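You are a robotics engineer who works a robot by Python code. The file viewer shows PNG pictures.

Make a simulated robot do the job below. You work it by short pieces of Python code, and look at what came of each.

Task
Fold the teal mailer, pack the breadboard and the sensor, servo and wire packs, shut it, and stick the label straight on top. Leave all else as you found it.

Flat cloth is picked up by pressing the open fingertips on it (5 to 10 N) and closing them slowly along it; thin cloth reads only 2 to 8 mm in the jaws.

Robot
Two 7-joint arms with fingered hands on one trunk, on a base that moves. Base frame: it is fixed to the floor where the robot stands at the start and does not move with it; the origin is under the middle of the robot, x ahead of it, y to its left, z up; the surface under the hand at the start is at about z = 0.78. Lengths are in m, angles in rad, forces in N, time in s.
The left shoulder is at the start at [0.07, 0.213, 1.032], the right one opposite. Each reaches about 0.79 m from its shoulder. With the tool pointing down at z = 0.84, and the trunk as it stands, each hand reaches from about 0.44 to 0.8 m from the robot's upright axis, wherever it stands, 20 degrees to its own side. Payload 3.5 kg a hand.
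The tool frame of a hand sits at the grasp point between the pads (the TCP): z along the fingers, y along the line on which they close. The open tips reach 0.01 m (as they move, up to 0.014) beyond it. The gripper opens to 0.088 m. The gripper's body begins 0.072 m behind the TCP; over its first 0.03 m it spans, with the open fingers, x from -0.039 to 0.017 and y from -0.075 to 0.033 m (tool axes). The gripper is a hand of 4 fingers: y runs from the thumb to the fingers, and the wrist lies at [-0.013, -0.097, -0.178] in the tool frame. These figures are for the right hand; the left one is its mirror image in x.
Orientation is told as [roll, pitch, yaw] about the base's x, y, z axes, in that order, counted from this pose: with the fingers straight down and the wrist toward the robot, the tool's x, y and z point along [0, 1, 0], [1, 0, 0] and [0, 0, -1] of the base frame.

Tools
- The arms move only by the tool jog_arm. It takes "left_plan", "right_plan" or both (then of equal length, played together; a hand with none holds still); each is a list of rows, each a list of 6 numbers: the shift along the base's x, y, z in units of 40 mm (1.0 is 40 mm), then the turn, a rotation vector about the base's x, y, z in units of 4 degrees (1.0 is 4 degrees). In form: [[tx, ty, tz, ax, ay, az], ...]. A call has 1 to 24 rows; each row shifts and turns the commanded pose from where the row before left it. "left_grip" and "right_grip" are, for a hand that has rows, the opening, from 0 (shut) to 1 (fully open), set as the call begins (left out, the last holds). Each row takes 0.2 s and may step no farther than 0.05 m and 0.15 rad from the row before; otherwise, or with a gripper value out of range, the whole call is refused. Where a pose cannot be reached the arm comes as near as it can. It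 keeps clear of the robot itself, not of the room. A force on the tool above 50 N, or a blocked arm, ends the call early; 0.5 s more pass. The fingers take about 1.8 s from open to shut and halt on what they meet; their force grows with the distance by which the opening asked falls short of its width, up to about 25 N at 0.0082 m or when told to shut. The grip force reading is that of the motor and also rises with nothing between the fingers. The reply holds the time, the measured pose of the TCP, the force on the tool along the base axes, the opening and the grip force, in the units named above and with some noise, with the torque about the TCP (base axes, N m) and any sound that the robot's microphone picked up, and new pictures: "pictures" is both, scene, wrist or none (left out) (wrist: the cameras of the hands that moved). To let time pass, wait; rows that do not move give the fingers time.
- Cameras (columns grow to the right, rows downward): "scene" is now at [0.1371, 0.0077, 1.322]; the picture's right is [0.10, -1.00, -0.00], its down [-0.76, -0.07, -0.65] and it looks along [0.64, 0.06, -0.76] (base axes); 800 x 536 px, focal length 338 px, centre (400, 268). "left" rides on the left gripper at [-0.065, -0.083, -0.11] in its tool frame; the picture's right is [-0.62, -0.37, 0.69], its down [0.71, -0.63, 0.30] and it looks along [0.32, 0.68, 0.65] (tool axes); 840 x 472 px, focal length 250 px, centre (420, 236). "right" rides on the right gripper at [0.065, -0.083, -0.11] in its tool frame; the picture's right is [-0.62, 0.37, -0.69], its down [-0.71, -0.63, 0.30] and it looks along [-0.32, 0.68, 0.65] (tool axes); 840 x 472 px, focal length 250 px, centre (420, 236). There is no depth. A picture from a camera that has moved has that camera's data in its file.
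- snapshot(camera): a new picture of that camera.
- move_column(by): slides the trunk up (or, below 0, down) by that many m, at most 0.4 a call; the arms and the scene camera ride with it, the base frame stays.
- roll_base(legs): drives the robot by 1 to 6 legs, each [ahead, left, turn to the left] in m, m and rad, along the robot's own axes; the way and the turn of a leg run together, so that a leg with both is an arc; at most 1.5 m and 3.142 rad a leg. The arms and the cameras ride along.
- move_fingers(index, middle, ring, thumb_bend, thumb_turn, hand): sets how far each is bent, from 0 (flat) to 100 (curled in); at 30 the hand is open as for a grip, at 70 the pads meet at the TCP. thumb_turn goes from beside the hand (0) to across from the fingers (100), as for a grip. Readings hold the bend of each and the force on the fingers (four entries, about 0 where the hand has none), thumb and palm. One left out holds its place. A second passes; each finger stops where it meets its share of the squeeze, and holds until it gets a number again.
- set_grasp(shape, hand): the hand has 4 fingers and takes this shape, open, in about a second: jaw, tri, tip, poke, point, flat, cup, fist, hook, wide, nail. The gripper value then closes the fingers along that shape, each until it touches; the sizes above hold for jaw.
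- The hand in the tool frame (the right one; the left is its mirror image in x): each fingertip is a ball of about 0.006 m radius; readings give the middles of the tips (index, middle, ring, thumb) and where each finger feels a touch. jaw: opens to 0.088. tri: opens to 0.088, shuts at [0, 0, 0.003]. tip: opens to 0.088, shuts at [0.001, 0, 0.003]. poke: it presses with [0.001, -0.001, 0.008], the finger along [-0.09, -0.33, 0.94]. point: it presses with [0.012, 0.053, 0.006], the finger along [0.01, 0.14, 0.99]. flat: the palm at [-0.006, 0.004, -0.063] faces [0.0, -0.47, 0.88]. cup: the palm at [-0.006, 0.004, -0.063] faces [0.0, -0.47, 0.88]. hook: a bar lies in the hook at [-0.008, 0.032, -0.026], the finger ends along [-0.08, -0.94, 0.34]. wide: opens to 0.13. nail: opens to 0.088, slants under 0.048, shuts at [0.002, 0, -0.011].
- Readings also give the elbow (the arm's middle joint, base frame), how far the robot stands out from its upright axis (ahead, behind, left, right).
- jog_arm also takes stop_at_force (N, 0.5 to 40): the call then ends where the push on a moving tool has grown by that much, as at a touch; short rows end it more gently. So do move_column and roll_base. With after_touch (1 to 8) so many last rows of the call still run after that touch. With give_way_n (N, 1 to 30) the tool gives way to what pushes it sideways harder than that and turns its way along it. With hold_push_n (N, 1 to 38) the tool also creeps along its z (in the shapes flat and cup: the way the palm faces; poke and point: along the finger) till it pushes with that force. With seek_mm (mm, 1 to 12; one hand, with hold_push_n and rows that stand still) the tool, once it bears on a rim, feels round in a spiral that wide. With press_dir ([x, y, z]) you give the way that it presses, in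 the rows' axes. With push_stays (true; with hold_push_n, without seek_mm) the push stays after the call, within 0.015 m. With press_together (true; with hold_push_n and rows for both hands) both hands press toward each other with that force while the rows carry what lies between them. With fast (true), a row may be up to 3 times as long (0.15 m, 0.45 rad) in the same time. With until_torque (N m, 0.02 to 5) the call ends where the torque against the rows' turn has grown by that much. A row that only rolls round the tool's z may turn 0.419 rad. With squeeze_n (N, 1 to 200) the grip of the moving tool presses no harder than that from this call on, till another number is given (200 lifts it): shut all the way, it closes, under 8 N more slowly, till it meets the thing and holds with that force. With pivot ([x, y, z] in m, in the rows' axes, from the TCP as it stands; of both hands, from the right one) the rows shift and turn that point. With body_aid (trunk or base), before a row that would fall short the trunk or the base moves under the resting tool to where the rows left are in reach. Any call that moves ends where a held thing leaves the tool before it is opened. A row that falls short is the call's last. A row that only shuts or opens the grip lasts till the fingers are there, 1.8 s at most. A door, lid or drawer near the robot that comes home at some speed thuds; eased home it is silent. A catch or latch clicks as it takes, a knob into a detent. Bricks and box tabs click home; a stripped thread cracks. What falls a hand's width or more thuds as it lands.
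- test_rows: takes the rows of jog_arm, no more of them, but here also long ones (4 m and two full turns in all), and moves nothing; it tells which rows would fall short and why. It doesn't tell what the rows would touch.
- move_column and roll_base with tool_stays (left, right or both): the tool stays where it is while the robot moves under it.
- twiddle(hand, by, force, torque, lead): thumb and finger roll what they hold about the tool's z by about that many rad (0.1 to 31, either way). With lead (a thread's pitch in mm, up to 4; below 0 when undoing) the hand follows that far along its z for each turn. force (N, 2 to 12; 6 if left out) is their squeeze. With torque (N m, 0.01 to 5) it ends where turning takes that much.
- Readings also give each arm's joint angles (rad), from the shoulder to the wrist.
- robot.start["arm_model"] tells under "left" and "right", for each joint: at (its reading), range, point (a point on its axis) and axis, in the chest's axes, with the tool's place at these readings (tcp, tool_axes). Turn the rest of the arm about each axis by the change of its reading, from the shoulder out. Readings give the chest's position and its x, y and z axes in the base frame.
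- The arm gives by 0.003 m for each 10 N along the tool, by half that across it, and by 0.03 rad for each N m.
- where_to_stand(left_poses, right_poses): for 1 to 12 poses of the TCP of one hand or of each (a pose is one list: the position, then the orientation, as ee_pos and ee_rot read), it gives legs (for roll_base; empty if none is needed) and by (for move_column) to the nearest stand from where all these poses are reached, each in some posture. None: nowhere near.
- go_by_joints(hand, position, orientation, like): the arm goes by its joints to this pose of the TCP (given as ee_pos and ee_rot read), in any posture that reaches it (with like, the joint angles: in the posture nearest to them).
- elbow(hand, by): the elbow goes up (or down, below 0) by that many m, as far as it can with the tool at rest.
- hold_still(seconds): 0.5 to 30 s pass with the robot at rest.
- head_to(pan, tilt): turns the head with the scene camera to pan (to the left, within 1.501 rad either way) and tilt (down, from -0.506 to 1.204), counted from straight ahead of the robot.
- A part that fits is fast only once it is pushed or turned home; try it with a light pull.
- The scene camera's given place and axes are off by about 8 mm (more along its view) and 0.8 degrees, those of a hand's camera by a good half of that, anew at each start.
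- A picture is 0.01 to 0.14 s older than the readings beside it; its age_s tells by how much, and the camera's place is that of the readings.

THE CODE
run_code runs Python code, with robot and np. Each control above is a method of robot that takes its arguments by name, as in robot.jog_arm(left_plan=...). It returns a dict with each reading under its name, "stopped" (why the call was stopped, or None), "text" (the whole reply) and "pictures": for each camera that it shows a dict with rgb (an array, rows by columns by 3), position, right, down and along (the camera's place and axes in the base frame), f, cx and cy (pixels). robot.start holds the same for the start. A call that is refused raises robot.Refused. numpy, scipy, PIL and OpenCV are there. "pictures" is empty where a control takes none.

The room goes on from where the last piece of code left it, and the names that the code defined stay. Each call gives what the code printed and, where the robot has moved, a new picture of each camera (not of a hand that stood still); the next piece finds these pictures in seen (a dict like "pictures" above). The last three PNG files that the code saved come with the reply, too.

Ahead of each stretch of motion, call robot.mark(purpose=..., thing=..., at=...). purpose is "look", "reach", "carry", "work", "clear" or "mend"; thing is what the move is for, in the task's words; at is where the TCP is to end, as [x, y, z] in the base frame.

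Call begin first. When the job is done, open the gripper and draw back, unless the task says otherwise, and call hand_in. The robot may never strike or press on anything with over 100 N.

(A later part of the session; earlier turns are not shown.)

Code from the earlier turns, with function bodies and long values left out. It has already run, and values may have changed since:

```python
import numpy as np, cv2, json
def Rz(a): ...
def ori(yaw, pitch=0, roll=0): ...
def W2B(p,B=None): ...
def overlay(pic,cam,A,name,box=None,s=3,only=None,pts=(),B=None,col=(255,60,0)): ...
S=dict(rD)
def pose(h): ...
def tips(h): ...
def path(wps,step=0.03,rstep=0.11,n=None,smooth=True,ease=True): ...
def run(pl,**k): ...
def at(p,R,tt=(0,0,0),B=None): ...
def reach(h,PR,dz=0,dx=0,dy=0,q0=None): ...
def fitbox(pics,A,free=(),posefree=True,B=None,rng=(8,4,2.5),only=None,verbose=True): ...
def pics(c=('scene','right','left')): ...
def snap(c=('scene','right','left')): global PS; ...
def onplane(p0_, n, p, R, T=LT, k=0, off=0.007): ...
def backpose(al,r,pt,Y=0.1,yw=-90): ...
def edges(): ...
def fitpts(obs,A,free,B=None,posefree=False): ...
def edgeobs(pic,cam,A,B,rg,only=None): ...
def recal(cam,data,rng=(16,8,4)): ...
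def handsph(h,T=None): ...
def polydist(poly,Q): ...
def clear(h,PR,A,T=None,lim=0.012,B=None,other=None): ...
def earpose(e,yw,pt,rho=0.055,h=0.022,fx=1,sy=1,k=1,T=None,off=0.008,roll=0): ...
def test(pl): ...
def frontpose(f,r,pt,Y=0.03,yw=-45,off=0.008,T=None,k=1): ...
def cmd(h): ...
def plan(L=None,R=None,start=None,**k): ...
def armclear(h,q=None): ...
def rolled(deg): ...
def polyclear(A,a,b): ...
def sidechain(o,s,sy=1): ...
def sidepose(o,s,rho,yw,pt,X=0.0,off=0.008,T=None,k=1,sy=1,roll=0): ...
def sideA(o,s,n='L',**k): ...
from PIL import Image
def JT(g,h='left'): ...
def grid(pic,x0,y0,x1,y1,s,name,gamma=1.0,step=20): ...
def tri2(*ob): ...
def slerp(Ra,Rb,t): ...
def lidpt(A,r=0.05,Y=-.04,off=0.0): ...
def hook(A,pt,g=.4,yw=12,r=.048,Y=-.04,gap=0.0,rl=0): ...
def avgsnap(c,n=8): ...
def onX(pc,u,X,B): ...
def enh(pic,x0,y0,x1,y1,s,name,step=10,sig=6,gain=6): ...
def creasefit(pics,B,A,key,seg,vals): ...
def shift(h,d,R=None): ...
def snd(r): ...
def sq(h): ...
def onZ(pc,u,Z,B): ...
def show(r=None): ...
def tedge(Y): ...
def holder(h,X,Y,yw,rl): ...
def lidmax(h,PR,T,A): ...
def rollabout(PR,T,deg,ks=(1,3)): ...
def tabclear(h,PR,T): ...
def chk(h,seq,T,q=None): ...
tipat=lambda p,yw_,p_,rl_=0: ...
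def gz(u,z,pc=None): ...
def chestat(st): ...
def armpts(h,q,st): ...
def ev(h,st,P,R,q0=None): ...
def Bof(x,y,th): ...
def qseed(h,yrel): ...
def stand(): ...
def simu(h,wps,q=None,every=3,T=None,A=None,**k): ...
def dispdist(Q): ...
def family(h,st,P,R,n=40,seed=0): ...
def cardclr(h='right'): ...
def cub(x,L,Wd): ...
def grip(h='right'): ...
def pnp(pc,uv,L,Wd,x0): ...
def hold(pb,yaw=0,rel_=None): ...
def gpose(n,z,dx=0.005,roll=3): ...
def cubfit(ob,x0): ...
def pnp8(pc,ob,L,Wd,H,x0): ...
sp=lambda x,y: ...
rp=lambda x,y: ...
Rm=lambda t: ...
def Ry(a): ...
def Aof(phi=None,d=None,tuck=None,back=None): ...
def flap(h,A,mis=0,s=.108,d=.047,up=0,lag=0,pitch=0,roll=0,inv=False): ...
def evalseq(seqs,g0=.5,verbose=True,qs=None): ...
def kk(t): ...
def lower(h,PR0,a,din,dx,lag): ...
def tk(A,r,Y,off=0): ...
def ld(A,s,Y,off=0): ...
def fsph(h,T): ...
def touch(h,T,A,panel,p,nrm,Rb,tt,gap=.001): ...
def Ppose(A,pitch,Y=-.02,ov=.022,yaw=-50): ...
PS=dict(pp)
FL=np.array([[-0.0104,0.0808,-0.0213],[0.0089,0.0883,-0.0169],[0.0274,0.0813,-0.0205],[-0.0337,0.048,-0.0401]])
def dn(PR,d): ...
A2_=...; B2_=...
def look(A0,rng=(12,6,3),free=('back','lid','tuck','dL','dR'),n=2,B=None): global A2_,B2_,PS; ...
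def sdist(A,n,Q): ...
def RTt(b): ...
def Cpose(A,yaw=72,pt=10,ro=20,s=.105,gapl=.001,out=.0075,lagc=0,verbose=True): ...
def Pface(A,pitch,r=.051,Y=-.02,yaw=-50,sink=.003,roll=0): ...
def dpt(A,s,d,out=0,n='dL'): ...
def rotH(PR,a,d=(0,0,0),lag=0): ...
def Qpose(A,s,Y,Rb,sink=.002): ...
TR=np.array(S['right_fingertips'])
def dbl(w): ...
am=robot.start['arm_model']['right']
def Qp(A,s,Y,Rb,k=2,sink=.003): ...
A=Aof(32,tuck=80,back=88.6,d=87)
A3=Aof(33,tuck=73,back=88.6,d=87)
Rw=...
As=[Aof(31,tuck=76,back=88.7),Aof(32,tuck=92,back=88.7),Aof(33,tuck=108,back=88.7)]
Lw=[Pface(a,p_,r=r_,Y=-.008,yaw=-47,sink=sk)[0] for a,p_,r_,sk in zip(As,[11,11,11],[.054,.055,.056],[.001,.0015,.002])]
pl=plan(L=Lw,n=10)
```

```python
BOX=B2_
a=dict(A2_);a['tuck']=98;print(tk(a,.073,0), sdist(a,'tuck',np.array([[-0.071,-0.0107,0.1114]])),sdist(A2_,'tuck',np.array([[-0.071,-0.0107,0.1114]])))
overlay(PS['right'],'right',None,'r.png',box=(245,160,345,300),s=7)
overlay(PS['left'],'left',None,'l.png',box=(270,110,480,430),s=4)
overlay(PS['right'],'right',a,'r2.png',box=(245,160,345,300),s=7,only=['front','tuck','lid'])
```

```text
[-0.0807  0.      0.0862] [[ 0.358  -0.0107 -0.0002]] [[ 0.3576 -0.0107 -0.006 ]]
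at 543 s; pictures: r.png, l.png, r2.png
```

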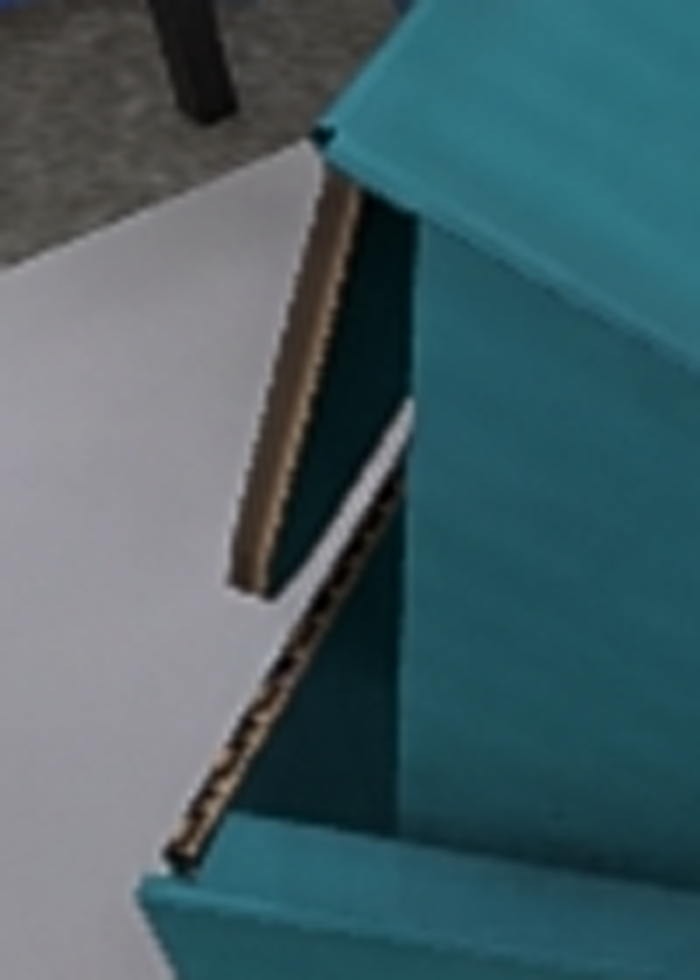

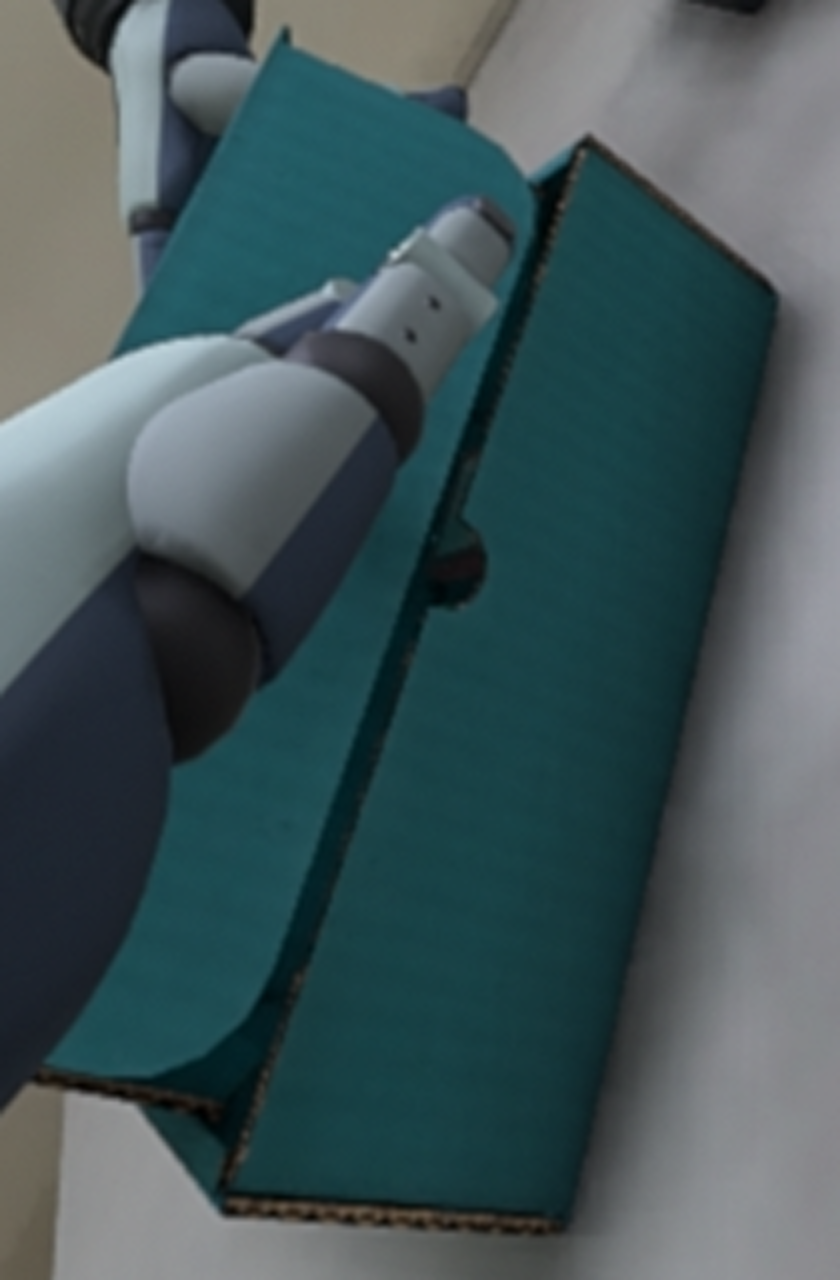

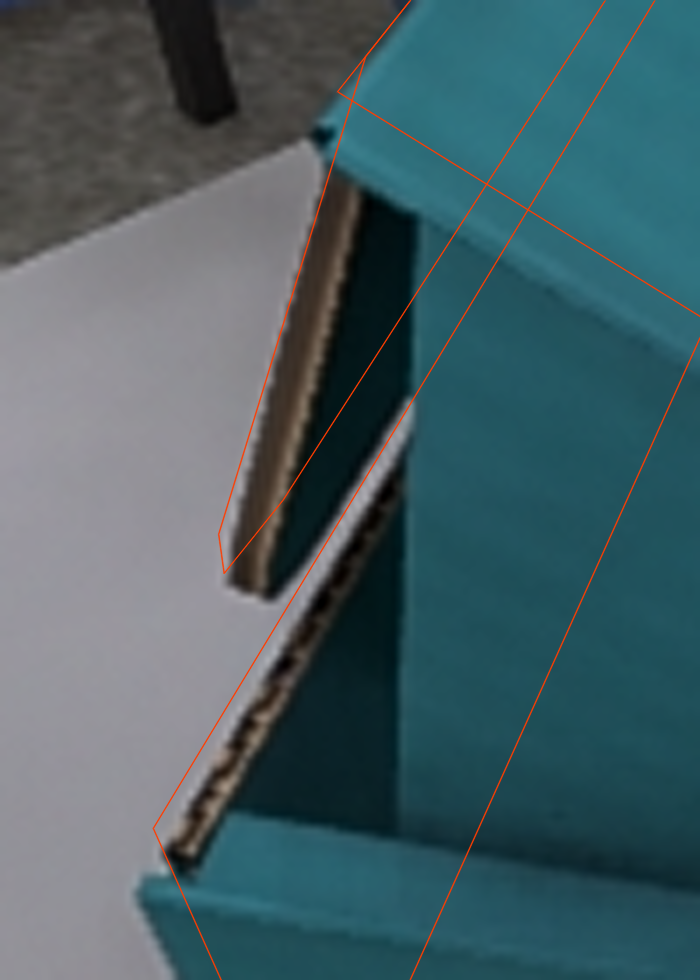

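```python
Lw=[dn(cmd('left'),(.0095,0,-.001))];Rw=[dn(cmd('right'),(-.002,0,-.0005))]
pl=plan(L=Lw,R=Rw,n=3)
robot.mark(purpose='work',thing='teal mailer',at=Lw[-1][0].tolist())
r=run(pl);a=dict(A2_);a['tuck']=103;look(a,rng=(6,3));print(np.round(np.array(S['right_fingertips'])-TR,4))
overlay(PS['right'],'right',None,'r.png',box=(245,160,345,300),s=7)
overlay(PS['left'],'left',None,'l.png',box=(270,110,480,430),s=3)
overlay(PS['right'],'right',A2_,'r2.png',box=(245,160,345,300),s=7,only=['front','tuck','lid'],B=B2_)
```

```text
t 544.0 stopped: None
  left B [-0.1398  0.0286  0.0731] F [-4.  -0.   0.1] w 0.0001 ff [0.0, 0.2, 3.8, 0.0, 0.0, 0.0] q [ 1.73  0.47  0.36  1.97 -0.44  0.32 -1.6 ]
  right B [ 0.0032 -0.1077  0.09  ] F [ 4.1 -1.   3.3] w 0.114 ff [0.0, 5.0, 0.1, 0.1, 0.0, 0.1] q [ 1.44  0.36  0.72  0.87 -0.18 -0.99 -0.99]
fit: shift [0.0021 0.0001] turn -0.26 {'back': 90.0, 'lid': 60.3, 'tuck': 102.2, 'dL': 80.5, 'dR': 79.5} med 0.55 {'front': 65, 'back': 37, 'lid': 85, 'tuck': 33, 'dL': 41, 'oL': 27, 'dR': 30, 'oR': 85}
phi 29.7 tuck tip [-0.0776  0.      0.0851] crease [-0.0557  0.      0.1547]
left tips [[-0.098, -0.033, 0.11], [-0.078, -0.028, 0.108], [-0.071, -0.009, 0.109], [-0.14, -0.024, 0.122]] touch [None, None, [-0.0639, -0.0103, 0.1087], None]
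right tips [[0.03, -0.032, 0.112], [0.047, -0.026, 0.1], [0.064, -0.036, 0.095], [-0.023, -0.148, 0.096]] touch [None, [0.0455, -0.0267, 0.0965], None, None]
[[-0.0011  0.0019 -0.0022]
 [-0.0007  0.0026 -0.0029]
 [-0.0002  0.005  -0.0059]
 [ 0.      0.      0.    ]]
at 544 s; pictures: scene, left, r.png, l.png, r2.png
```

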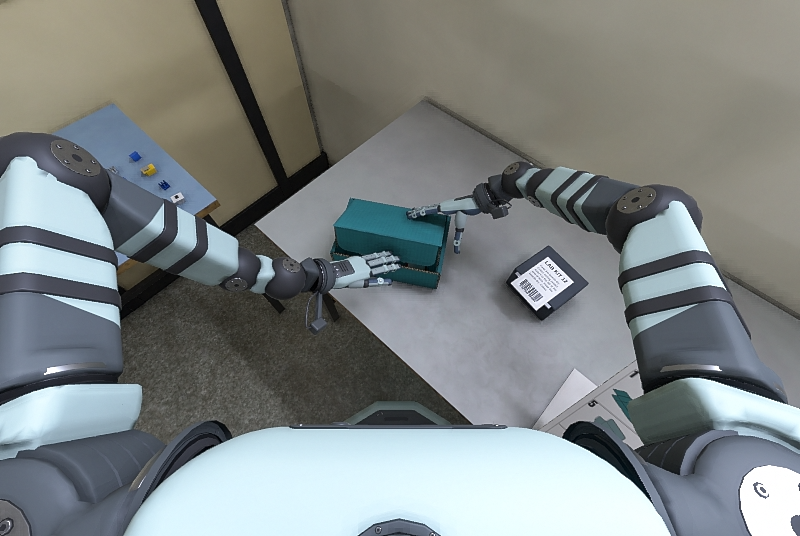

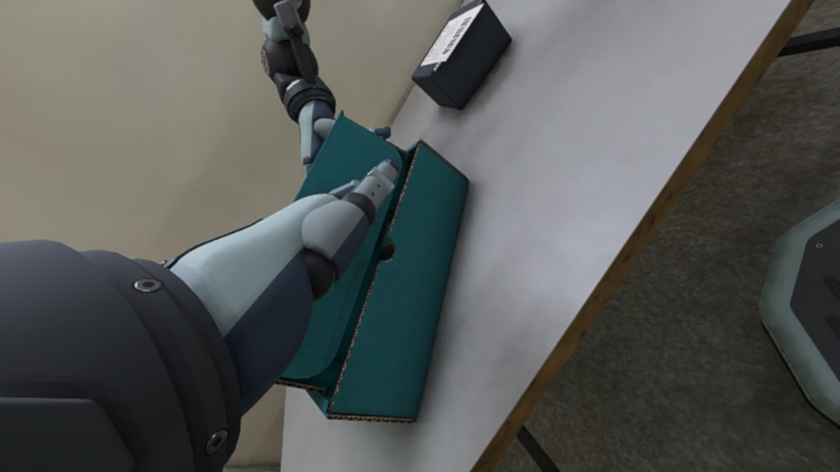

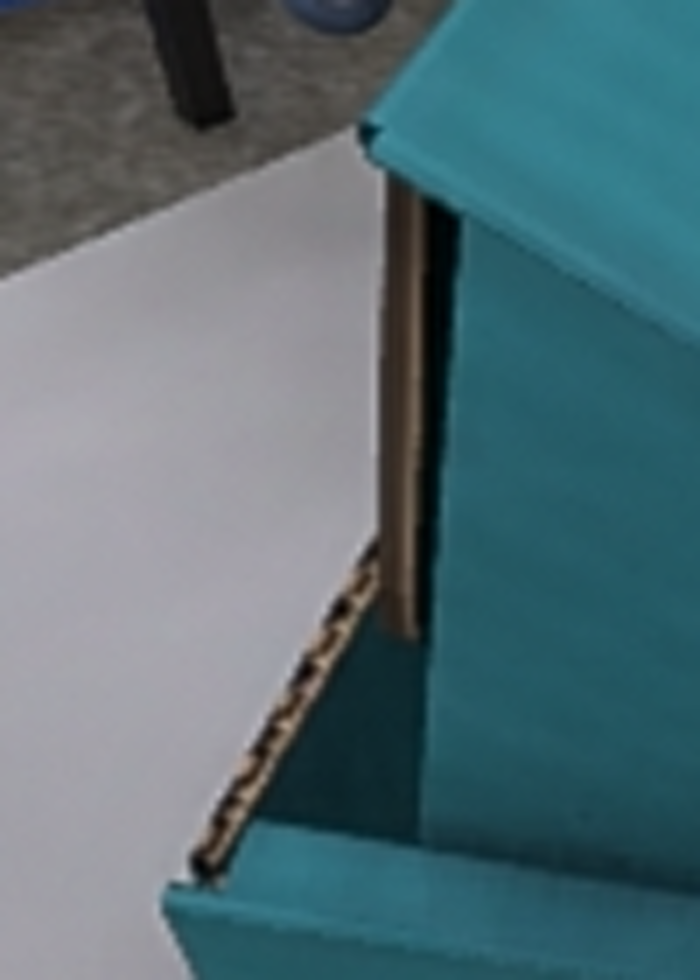

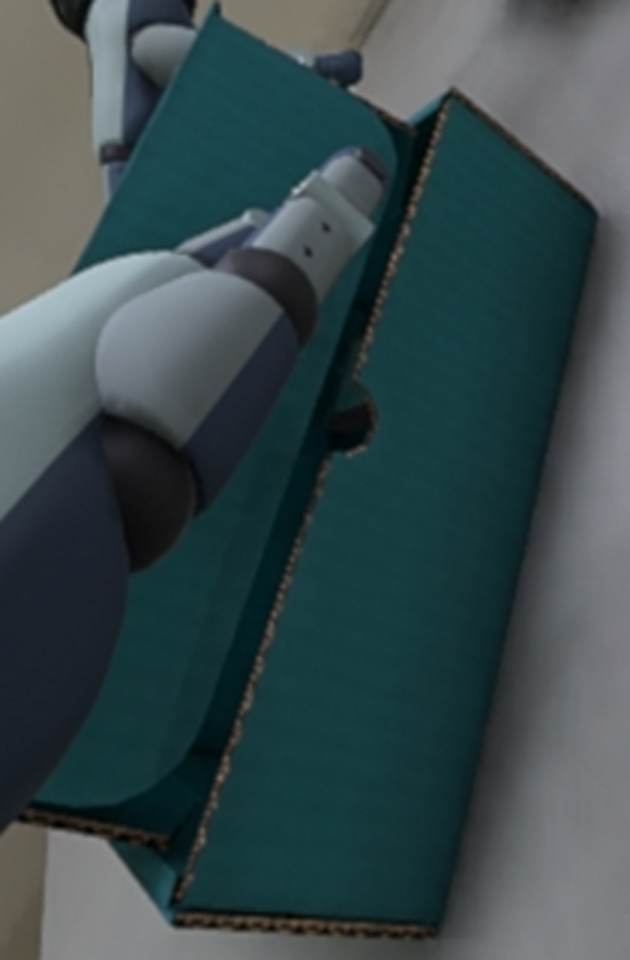

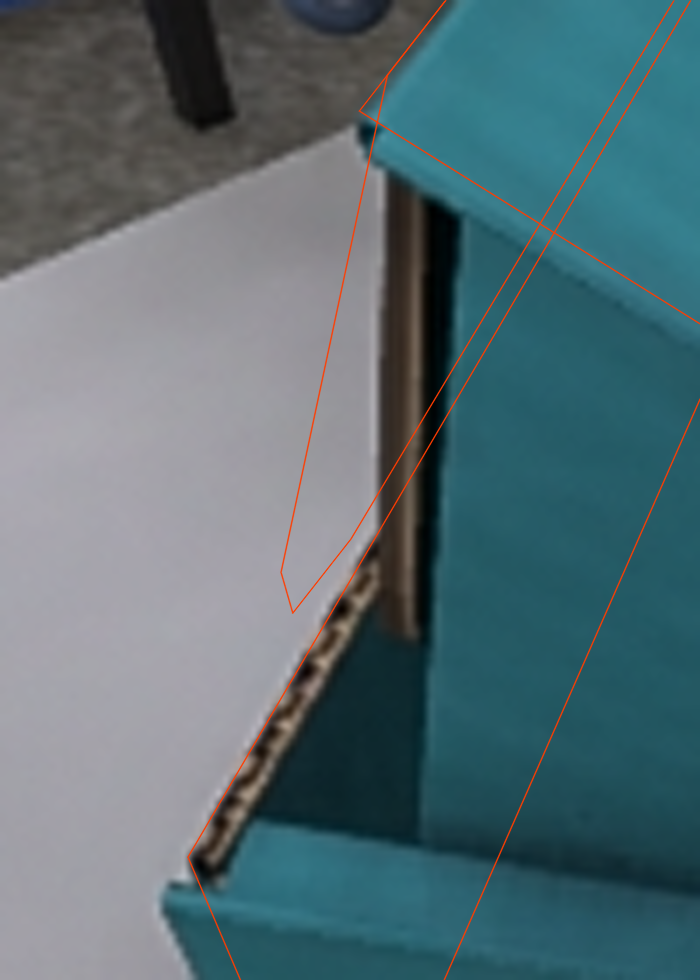

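```python
BOX=B2_;Hh=np.array([.080,0,.078])
a=Aof(29.7,tuck=110,back=89);print(sdist(a,'tuck',W2B(pose('left')[0]+pose('left')[1]@np.array(S['left_touch'][2]))[None]),tk(a,.073,0))
cl,cr=cmd('left'),cmd('right')
Lw=[dn(cl,(-.001,0,-.008)),dn(cl,(-.004,0,-.015))]
Rw=[rotH(cr,5,lag=2),rotH(cr,10,lag=4)]
for l,r_,ph,th in zip(Lw,Rw,[25.5,21],[107,103]):
    a=Aof(ph,tuck=th,back=89,d=87);print(W2B(r_[0]+r_[1]@TR[1]).round(4),clear('left',l,a,T=FL),'|',clear('right',r_,a,T=TR),tk(a,.073,0).round(3))
pl=plan(L=Lw,R=Rw,n=6)
if test(pl):
    robot.mark(purpose='work',thing='teal mailer',at=Lw[-1][0].tolist())
    r=run(pl);look(Aof(22,tuck=103,back=89,d=87),free=('back','lid'),rng=(14,6,3))
    overlay(PS['right'],'right',None,'r.png',box=(200,120,400,360),s=4)
    overlay(PS['left'],'left',None,'l.png',box=(270,110,480,430),s=3)
```

```text
[[ 0.3591 -0.0103 -0.0017]] [-0.0666  0.      0.0828]
[ 0.0416 -0.0274  0.092 ] tip2/tuck:-1 tip1/tuck:7 | tip1/lid:-6 tip0/lid:-6 tip2/lid:-5 f1/lid:3 f2/lid:9 f0/lid:11 [-0.07   0.     0.073]
[ 0.0409 -0.0274  0.0872] tip2/tuck:-2 tip1/tuck:6 tip1/front:8 tip2/front:11 | tip2/lid:-6 tip1/lid:-5 tip0/lid:-5 f1/lid:1 f2/lid:7 f0/lid:10 [-0.075  0.     0.061]
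6 rows: ok
t 545.7 stopped: None
  left B [-0.1468  0.0279  0.0563] F [-2.6  0.5  0.2] w 0.0001 ff [0.0, 0.1, 3.4, 0.0, 0.0, 0.1] q [ 1.68  0.46  0.35  1.93 -0.46  0.32 -1.61]
  right B [ 0.0032 -0.1045  0.0813] F [ 5.   3.6 10.7] w 0.1118 ff [2.0, 4.8, 4.7, 0.1, 0.0, 0.0] q [ 1.47  0.38  0.67  0.96 -0.23 -0.85 -1.06]
fit: shift [0.0002 0.0016] turn 0.38 {'back': 89.6, 'lid': 67.0} med 0.48 {'front': 70, 'back': 34, 'lid': 86, 'tuck': 41, 'dL': 38, 'oL': 41, 'oR': 59, 'dR': 12}
phi 23.4 tuck tip [-0.0759  0.      0.0678] crease [-0.0628  0.      0.1396]
left tips [[-0.102, -0.035, 0.092], [-0.083, -0.029, 0.09], [-0.074, -0.009, 0.094], [-0.145, -0.025, 0.105]] touch [None, None, [-0.0677, -0.0128, 0.0942], None]
right tips [[0.026, -0.032, 0.106], [0.045, -0.025, 0.097], [0.061, -0.037, 0.091], [-0.023, -0.147, 0.084]] touch [[0.0242, -0.0318, 0.1026], [0.0443, -0.0252, 0.0924], [0.0586, -0.0371, 0.087], None]
at 546 s; pictures: scene, right, left, r.png, l.png
```

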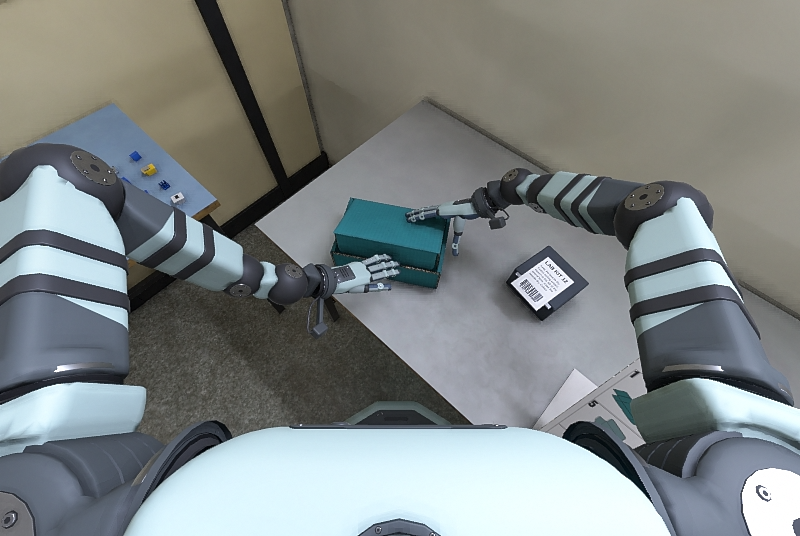

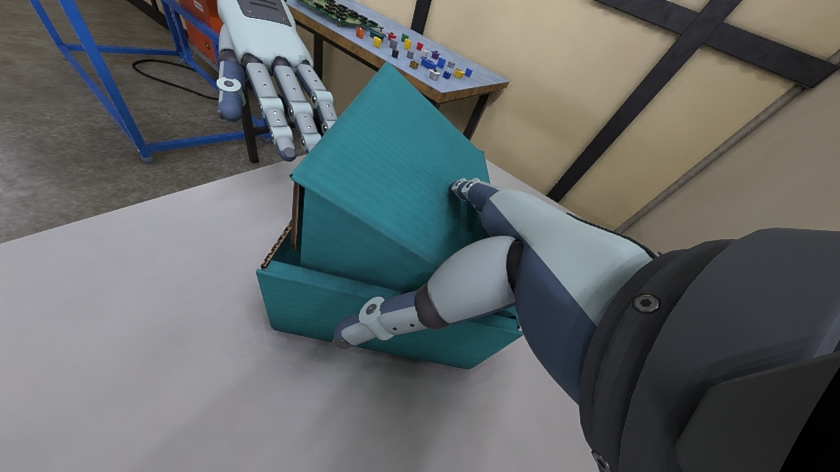

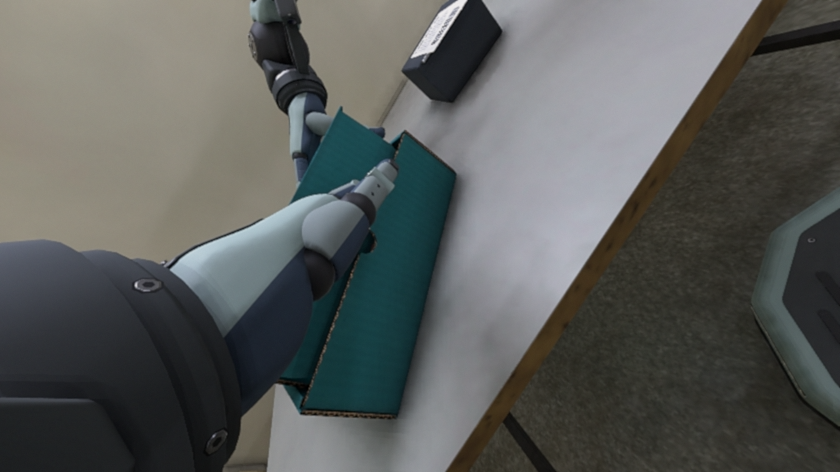

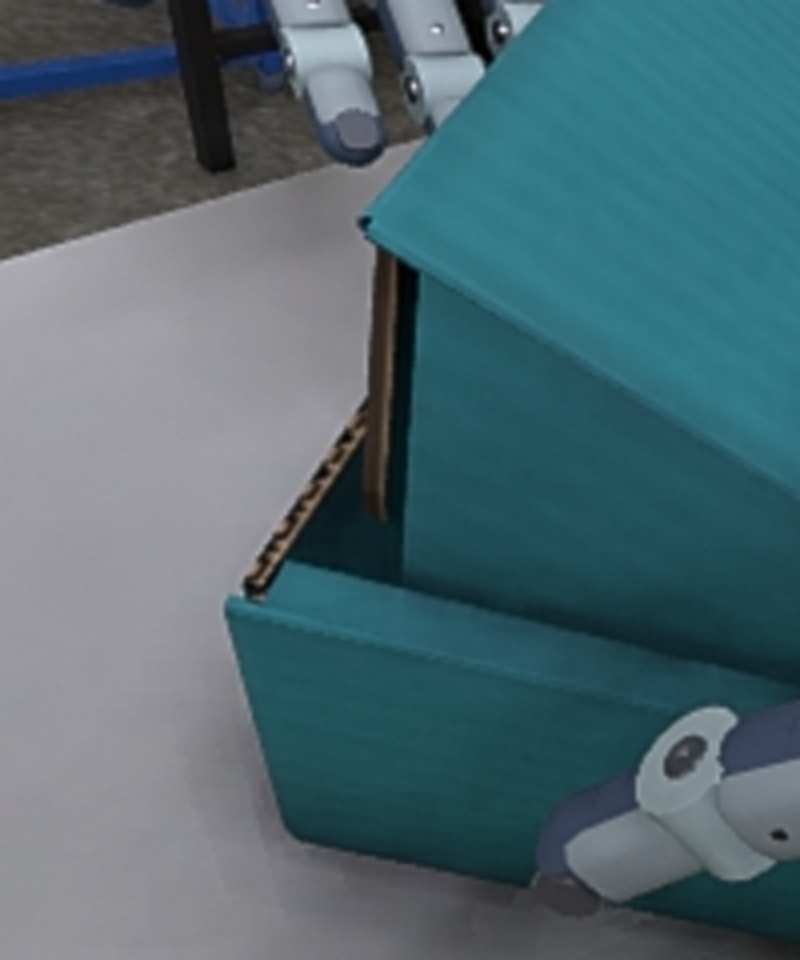

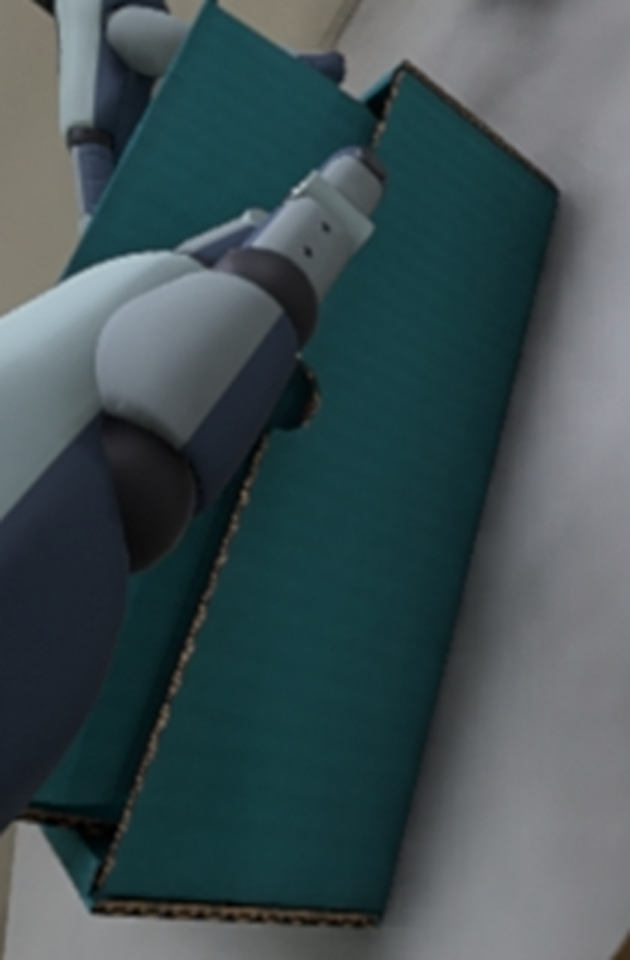

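```python
BOX=B2_
def Lp(A,s,Y,Rb,k=1,sink=.002):
    p=ld(A,s,Y);n=ld(A,s,Y,-1)-p;PR,nm,hh=touch('left',FL,A,'lid',p,n,Rb,FL[k]);return dn(PR,-n*sink),nm
A=Aof(23.4,tuck=101,back=89.6,d=87);A0_=Aof(0,tuck=90,back=89.6,d=88)
for a,ph in [(A,23),(A0_,0)]:
  for pitch in [-4,4,11]:
    for roll in [0,8,14]:
        Rb=ori(-47,pitch,roll);PR,nm=Lp(a,.125,0.0,Rb,sink=0);tp=W2B(PR[0]+FL@PR[1].T);L=sdist(a,'lid',tp)
        print(ph,pitch,roll,nm,'s',(L[:3,0]-.157).round(3),'h',(-L[:3,2]).round(4),reach('left',PR)[0],clear('left',PR,a,T=FL,other=pose('right')))
print(stand())
```

```text
23 -4 0 tip0 s [0.144 0.125 0.118] h [0.007  0.01   0.0173] 0.64 tip0/lid:1 tip1/lid:4 tip0/tuck:6 tip2/lid:11
23 -4 8 tip0 s [0.144 0.125 0.12 ] h [0.007  0.0127 0.0221] 0.56 tip0/lid:1 tip0/tuck:6 tip1/lid:7
23 -4 14 tip0 s [0.143 0.125 0.121] h [0.007  0.0146 0.0255] 0.51 tip0/lid:1 tip0/tuck:5 tip1/lid:9
23 4 0 tip0 s [0.144 0.125 0.118] h [0.007  0.0112 0.0174] 0.63 tip0/lid:1 tip0/tuck:5 tip1/lid:5 tip2/lid:11
23 4 8 tip0 s [0.144 0.125 0.12 ] h [0.007  0.0138 0.0222] 0.57 tip0/lid:1 tip0/tuck:5 tip1/lid:8
23 4 14 tip0 s [0.143 0.125 0.121] h [0.007  0.0157 0.0256] 0.52 tip0/lid:1 tip0/tuck:5 tip1/lid:10
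23 11 0 tip0 s [0.144 0.125 0.118] h [0.007  0.0122 0.0175] 0.66 tip0/lid:1 tip0/tuck:4 tip1/lid:6 f1/lid:9 f1/tuck:9 tip1/tuck:10 tip2/lid:12
23 11 8 tip0 s [0.143 0.125 0.12 ] h [0.007  0.0147 0.0223] 0.60 tip0/lid:1 tip0/tuck:4 tip1/lid:9 f1/lid:11 f1/tuck:11 tip1/tuck:11
23 11 14 tip0 s [0.142 0.125 0.121] h [0.007  0.0166 0.0257] 0.56 tip0/lid:1 tip0/tuck:4 tip1/lid:11 f1/lid:12 f1/tuck:12
0 -4 0 tip1 s [0.144 0.125 0.116] h [0.0119 0.007  0.0111] 0.68 tip1/lid:1 tip2/lid:5 tip0/lid:6 tip0/tuck:10
0 -4 8 tip1 s [0.144 0.125 0.117] h [0.0092 0.007  0.0136] 0.61 tip1/lid:1 tip0/lid:3 tip2/lid:8 tip0/tuck:8 tip0/front:11
0 -4 14 tip1 s [0.144 0.125 0.117] h [0.0071 0.007  0.0154] 0.57 tip1/lid:1 tip0/lid:1 tip0/tuck:7 tip2/lid:9 tip0/front:10
0 4 0 tip1 s [0.144 0.125 0.116] h [0.0109 0.007  0.0101] 0.70 tip1/lid:1 tip2/lid:4 tip0/lid:5 tip0/tuck:9 tip0/front:12
0 4 8 tip1 s [0.145 0.125 0.117] h [0.0081 0.007  0.0126] 0.64 tip1/lid:1 tip0/lid:2 tip2/lid:7 tip0/tuck:7 tip0/front:10
0 4 14 tip0 s [0.145 0.125 0.117] h [0.007  0.0079 0.0154] 0.60 tip0/lid:1 tip1/lid:2 tip0/tuck:6 tip0/front:9 tip2/lid:9
0 11 0 tip1 s [0.145 0.125 0.117] h [0.0099 0.007  0.0092] 0.74 tip1/lid:1 tip2/lid:3 tip0/lid:4 tip0/tuck:8 tip0/front:11
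0 11 8 tip1 s [0.145 0.125 0.117] h [0.0072 0.007  0.0118] 0.69 tip1/lid:1 tip0/lid:1 tip2/lid:6 tip0/tuck:6 tip0/front:8
0 11 14 tip0 s [0.145 0.125 0.117] h [0.007  0.0089 0.0155] 0.66 tip0/lid:1 tip1/lid:3 tip0/tuck:6 tip0/front:8 tip2/lid:9
(0.2024, -0.1374, np.float64(38.846538509869816), 1.2437)
at 546 s; pictures: none, as the robot has not moved
```

```python
cl=cmd('left');A=Aof(23.4,tuck=101,back=89.6,d=87)
T1=Lp(A,.115,0.0,ori(-47,2,-8),sink=-.001)[0]
w1=dn(cl,(-.014,0,.012));w2=(dn(cl,(-.014,0,.060))[0]+slerp(cl,T1,.5)[1]@np.zeros(3),cl[1])
p_=W2B(w2[0]+cl[1]@FL[2]);w2=at(p_,Rz(BOX['th']).T@slerp(cl,T1,.6)[1],FL[2])
w3=dn(T1,(-.018,0,.018))
Lw=[w1,w2,w3,T1]
for P_ in path([cl]+Lw,n=12)[1:]: print(W2B(P_[0]+P_[1]@FL[2]).round(3),clear('left',P_,A,T=FL,other=pose('right')))
pl=plan(L=Lw,n=11);ok=test(pl)
```

```text
Traceback (most recent call last):
  File "code213", line 4, in <module>
    w1=dn(cl,(-.014,0,.012));w2=(dn(cl,(-.014,0,.060))[0]+slerp(cl,T1,.5)[1]@np.zeros(3),cl[1])
                                                          ~~~~~^^^^^^^^^^
  File "code66", line 4, in slerp
    def slerp(Ra,Rb,t): return Slerp([0,1],Rot.from_matrix([Ra,Rb]))(t).as_matrix()
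                                           ~~~~~~~~~~~~~~~^^^^^^^^^
ValueError: setting an array element with a sequence. The requested array has an inhomogeneous shape after 3 dimensions. The detected shape was (2, 2, 3) + inhomogeneous part.
at 546 s; pictures: none, as the robot has not moved
```

```python
w1=dn(cl,(-.014,0,.012))
p_=W2B(cl[0]+cl[1]@FL[2])+[-.013,0,.056];w2=at(p_,Rz(BOX['th']).T@slerp(cl[1],T1[1],.6),FL[2])
w3=dn(T1,(-.022,0,.020))
Lw=[w1,w2,w3,T1]
for P_ in path([cl]+Lw,n=12)[1:]: print(W2B(P_[0]+P_[1]@FL[2]).round(3),clear('left',P_,A,T=FL,other=pose('right')))
pl=plan(L=Lw,n=11);ok=test(pl)
```

```text
[-0.081 -0.01   0.096] tip2/tuck:3 tip1/tuck:11 tip2/front:12
[-0.089 -0.01   0.106] 
[-0.089 -0.01   0.119] 
[-0.089 -0.01   0.134] 
[-0.088 -0.01   0.146] 
[-0.085 -0.009  0.15 ] 
[-0.074 -0.001  0.152] tip2/lid:11 tip2/tuck:11
[-0.057  0.009  0.153] tip1/lid:7 tip1/tuck:7 tip2/lid:9 tip2/tuck:9
[-0.041  0.016  0.153] tip1/lid:11
[-0.029  0.019  0.151] 
[-0.018  0.019  0.139] tip0/lid:6 tip1/lid:7 tip0/tuck:11 tip2/lid:11
[-0.013  0.018  0.133] tip0/lid:2 tip1/lid:3 tip2/lid:7 tip0/tuck:11
11 rows: ok
at 546 s; pictures: scene
```

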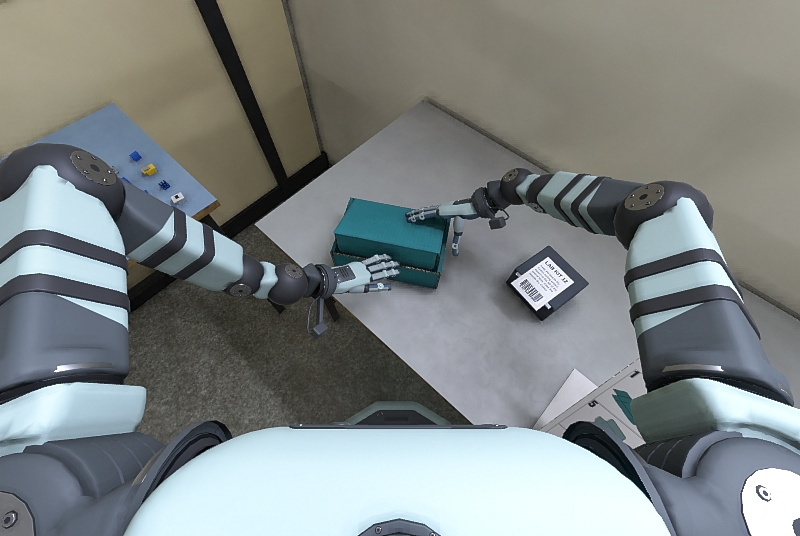

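```python
Lw=[w1,dn(w2,(0,0,.003)),dn(w3,(0,0,.003)),T1]
pl=plan(L=Lw,n=11)
robot.mark(purpose='reach',thing='teal mailer',at=T1[0].tolist())
r=run(pl)
pp=snap(('scene','right'));Bq,Aq=fitbox(pp,Aof(22,tuck=100,back=89.6,d=87),free=('lid',),only=['front','lid','dR','oL','oR','back'],rng=(10,5,3));print(180-Aq['back']-Aq['lid'])
Image.fromarray(cv2.resize(PS['right']['rgb'][40:400,180:560],None,fx=2.5,fy=2.5,interpolation=cv2.INTER_CUBIC)).save('r.png')
```

```text
t 549.1 stopped: None
  left B [-0.0886  0.0562  0.1156] F [-0.8 -0.5  0.9] w 0.0001 ff [0.1, 0.1, 0.0, 0.1, 0.1, 0.0] q [ 1.92  0.39  0.38  1.76 -0.19 -0.09 -1.22]
  right B [ 0.     -0.1086  0.0806] F [ 1.5 -0.1  8.2] w 0.1143 ff [0.1, 0.3, 8.0, 0.1, 0.0, 0.1] q [ 1.48  0.38  0.66  0.98 -0.23 -0.85 -1.07]
fit: shift [-0.0057 -0.003 ] turn -1.97 {'lid': 68.2} med 0.59 {'front': 46, 'back': 35, 'lid': 57, 'oL': 20, 'dR': 29, 'oR': 80}
22.24575420370293
at 549 s; pictures: scene, left, r.png
```

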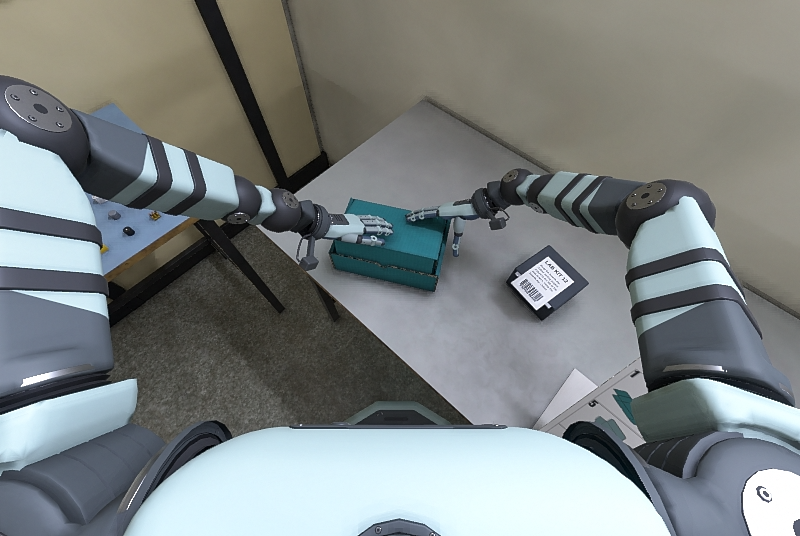

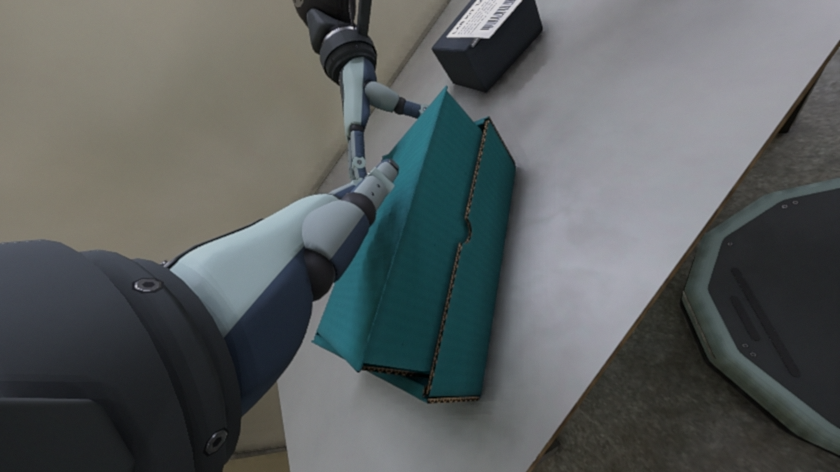

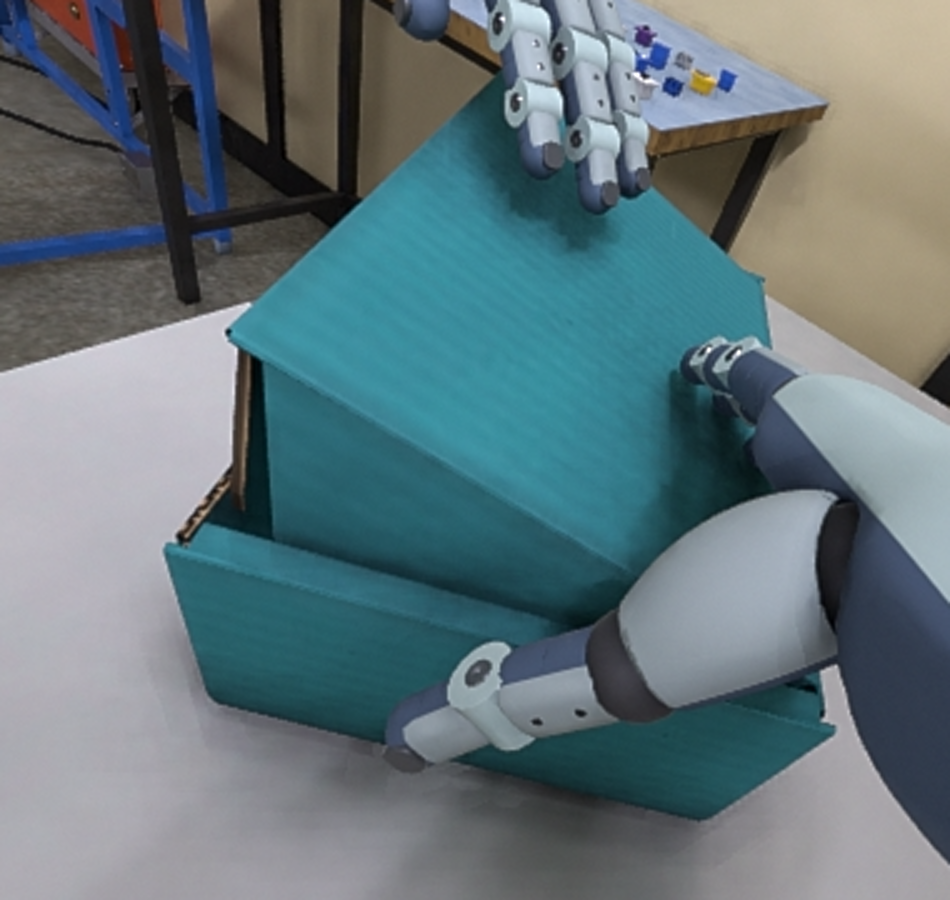

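```python
BOX=Bq;cl,cr=cmd('left'),cmd('right')
L=sdist(Aq,'lid',W2B(tips('left')));print(L.round(4));s0=L[1,0]-.157;Y0=L[1,1]
Lw=[Lp(Aof(ph,tuck=95,back=89.6,d=88),s0+ds,Y0,ori(-45,pt,ro),sink=sk)[0] for ph,ds,pt,ro,sk in [(19,.001,3,-6,.002),(9,.002,5,-2,.003),(-1,.003,7,2,.007)]]
Rw=[dn(cr,(0,0,.002)),dn(cr,(0.002,-.008,.018)),dn(cr,(0.002,-.025,.045))]
for l,r_,ph in zip(Lw,Rw,[19,9,-1]):
    a=Aof(ph,tuck=95,back=89.6,d=88);print(W2B(l[0]+l[1]@FL[1]).round(3),clear('left',l,a,T=FL,other=r_),'|',clear('right',r_,a,T=TR))
pl=plan(L=Lw,R=Rw,n=12)
if test(pl):
    robot.mark(purpose='work',thing='teal mailer',at=Lw[-1][0].tolist())
    r=run(pl,stop_at_force=12);print(r.get('heard'));look(Aof(1,tuck=90,back=89.6,d=88),free=('lid',),rng=(10,5,3))
```

```text
[[ 0.2842 -0.0046 -0.0152]
 [ 0.2652  0.0013 -0.0167]
 [ 0.2567  0.0209 -0.0202]
 [ 0.3283  0.0038 -0.0201]]
[-0.022  0.001  0.119] tip0/lid:-1 tip1/lid:-1 tip2/lid:3 f1/lid:9 tip0/tuck:12 | tip2/lid:-2 tip1/lid:-1 tip0/lid:3 f1/lid:12
[-0.029  0.001  0.099] tip1/lid:-2 tip0/lid:-1 tip2/lid:2 f1/lid:11 | 
[-0.032  0.001  0.076] tip1/lid:-6 tip0/lid:-3 tip2/lid:-3 f1/lid:10 | 
12 rows: ok
t 552.6 stopped: None
  left B [-0.0972  0.0546  0.0495] F [-0.2  0.5  4.2] w 0.0001 ff [1.1, 3.5, 0.0, 0.0, 0.0, 0.0] q [ 1.71  0.4   0.34  1.77 -0.38  0.22 -1.48]
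  right B [ 0.008  -0.1315  0.1207] F [ 0.1 -0.7 -0.7] w 0.1143 ff [0.1, 0.0, 0.1, 0.0, 0.1, 0.0] q [ 1.63  0.46  0.6   1.13 -0.2  -0.86 -1.05]
None
fit: shift [0.0002 0.0006] turn 0.85 {'lid': 89.9} med 0.95 {'front': 77, 'back': 59, 'lid': 90, 'tuck': 34, 'dL': 3, 'oL': 39, 'oR': 94, 'dR': 18}
phi 0.5 tuck tip [-0.0761  0.      0.0064] crease [-0.0754  0.      0.0794]
left tips [[-0.051, -0.007, 0.08], [-0.03, -0.0, 0.079], [-0.022, 0.018, 0.082], [-0.092, 0.001, 0.095]] touch [[-0.0506, -0.0075, 0.0752], [-0.0304, -0.0002, 0.0758], None, None]
right tips [[0.031, -0.056, 0.145], [0.044, -0.05, 0.133], [0.062, -0.061, 0.128], [-0.018, -0.173, 0.125]] touch []
at 553 s; pictures: scene, right, left
```

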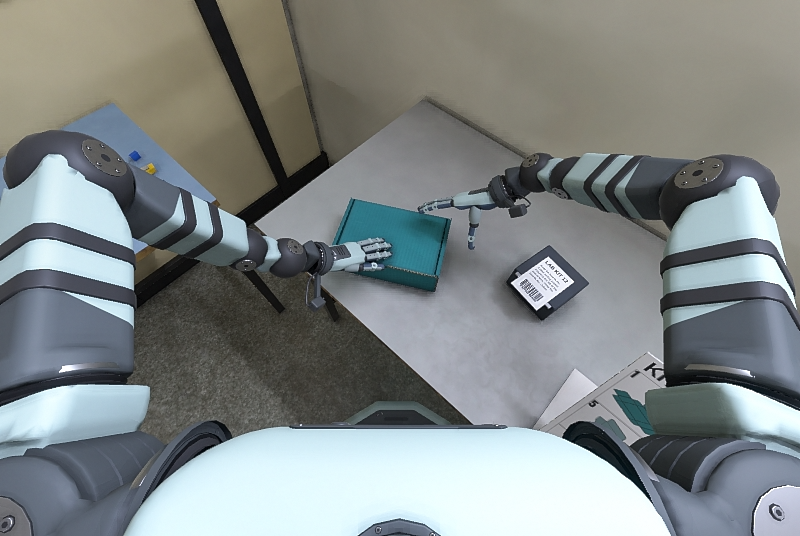

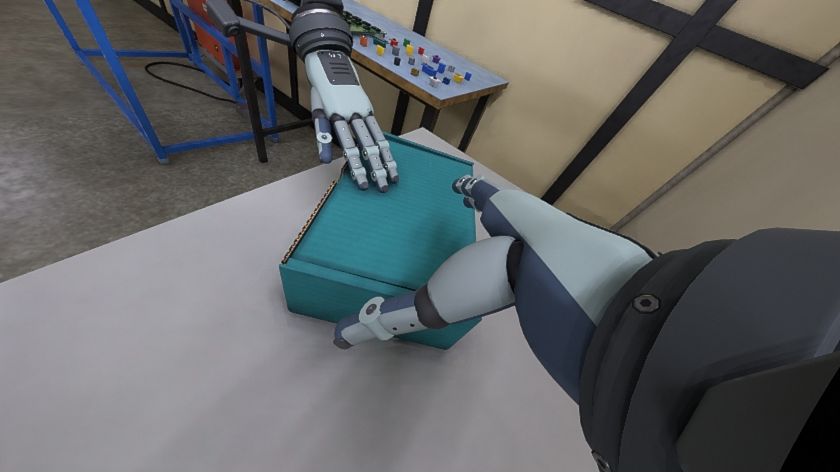

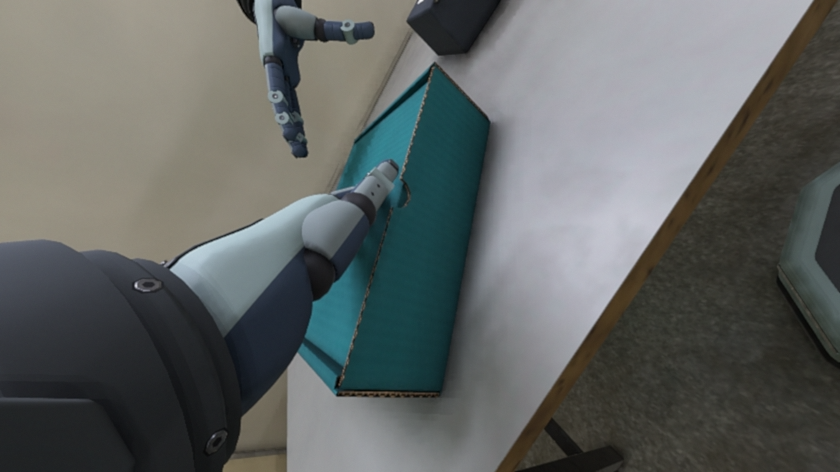

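```python
BOX=B2_
Image.fromarray(cv2.resize(PS['right']['rgb'][110:360,260:500],None,fx=4,fy=4,interpolation=cv2.INTER_CUBIC)).save('r0.png')
Lw=[dn(pose('left'),(0,0,.018))]
robot.mark(purpose='clear',thing='teal mailer',at=Lw[-1][0].tolist())
r=run(plan(L=Lw,n=5));print(r.get('heard'));look(Aof(2,tuck=90,back=89.6,d=88),free=('lid',),rng=(10,5,3))
Image.fromarray(cv2.resize(PS['right']['rgb'][110:360,260:500],None,fx=4,fy=4,interpolation=cv2.INTER_CUBIC)).save('r.png')
```

```text
t 554.1 stopped: None
  left B [-0.097   0.0579  0.0653] F [ 0.3  0.3 -0.8] w 0.0001 ff [0.0, 0.1, 0.0, 0.1, 0.1, 0.1] q [ 1.78  0.41  0.34  1.82 -0.35  0.21 -1.46]
  right B [ 0.0058 -0.1325  0.1204] F [-0.2  0.2  0. ] w 0.1143 ff [0.0, 0.0, 0.0, 0.0, 0.0, 0.1] q [ 1.63  0.46  0.6   1.14 -0.21 -0.86 -1.05]
None
fit: shift [-0.0012  0.0026] turn -0.39 {'lid': 87.7} med 0.81 {'front': 75, 'back': 59, 'lid': 75, 'tuck': 23, 'oL': 59, 'oR': 92, 'dL': 15, 'dR': 19}
phi 2.7 tuck tip [-0.0787  0.      0.0124] crease [-0.0753  0.      0.0853]
left tips [[-0.05, -0.007, 0.092], [-0.029, -0.002, 0.092], [-0.021, 0.017, 0.096], [-0.091, -0.001, 0.11]] touch []
right tips [[0.032, -0.059, 0.145], [0.046, -0.053, 0.133], [0.063, -0.064, 0.127], [-0.016, -0.176, 0.125]] touch []
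at 554 s; pictures: scene, left, r0.png, r.png
```

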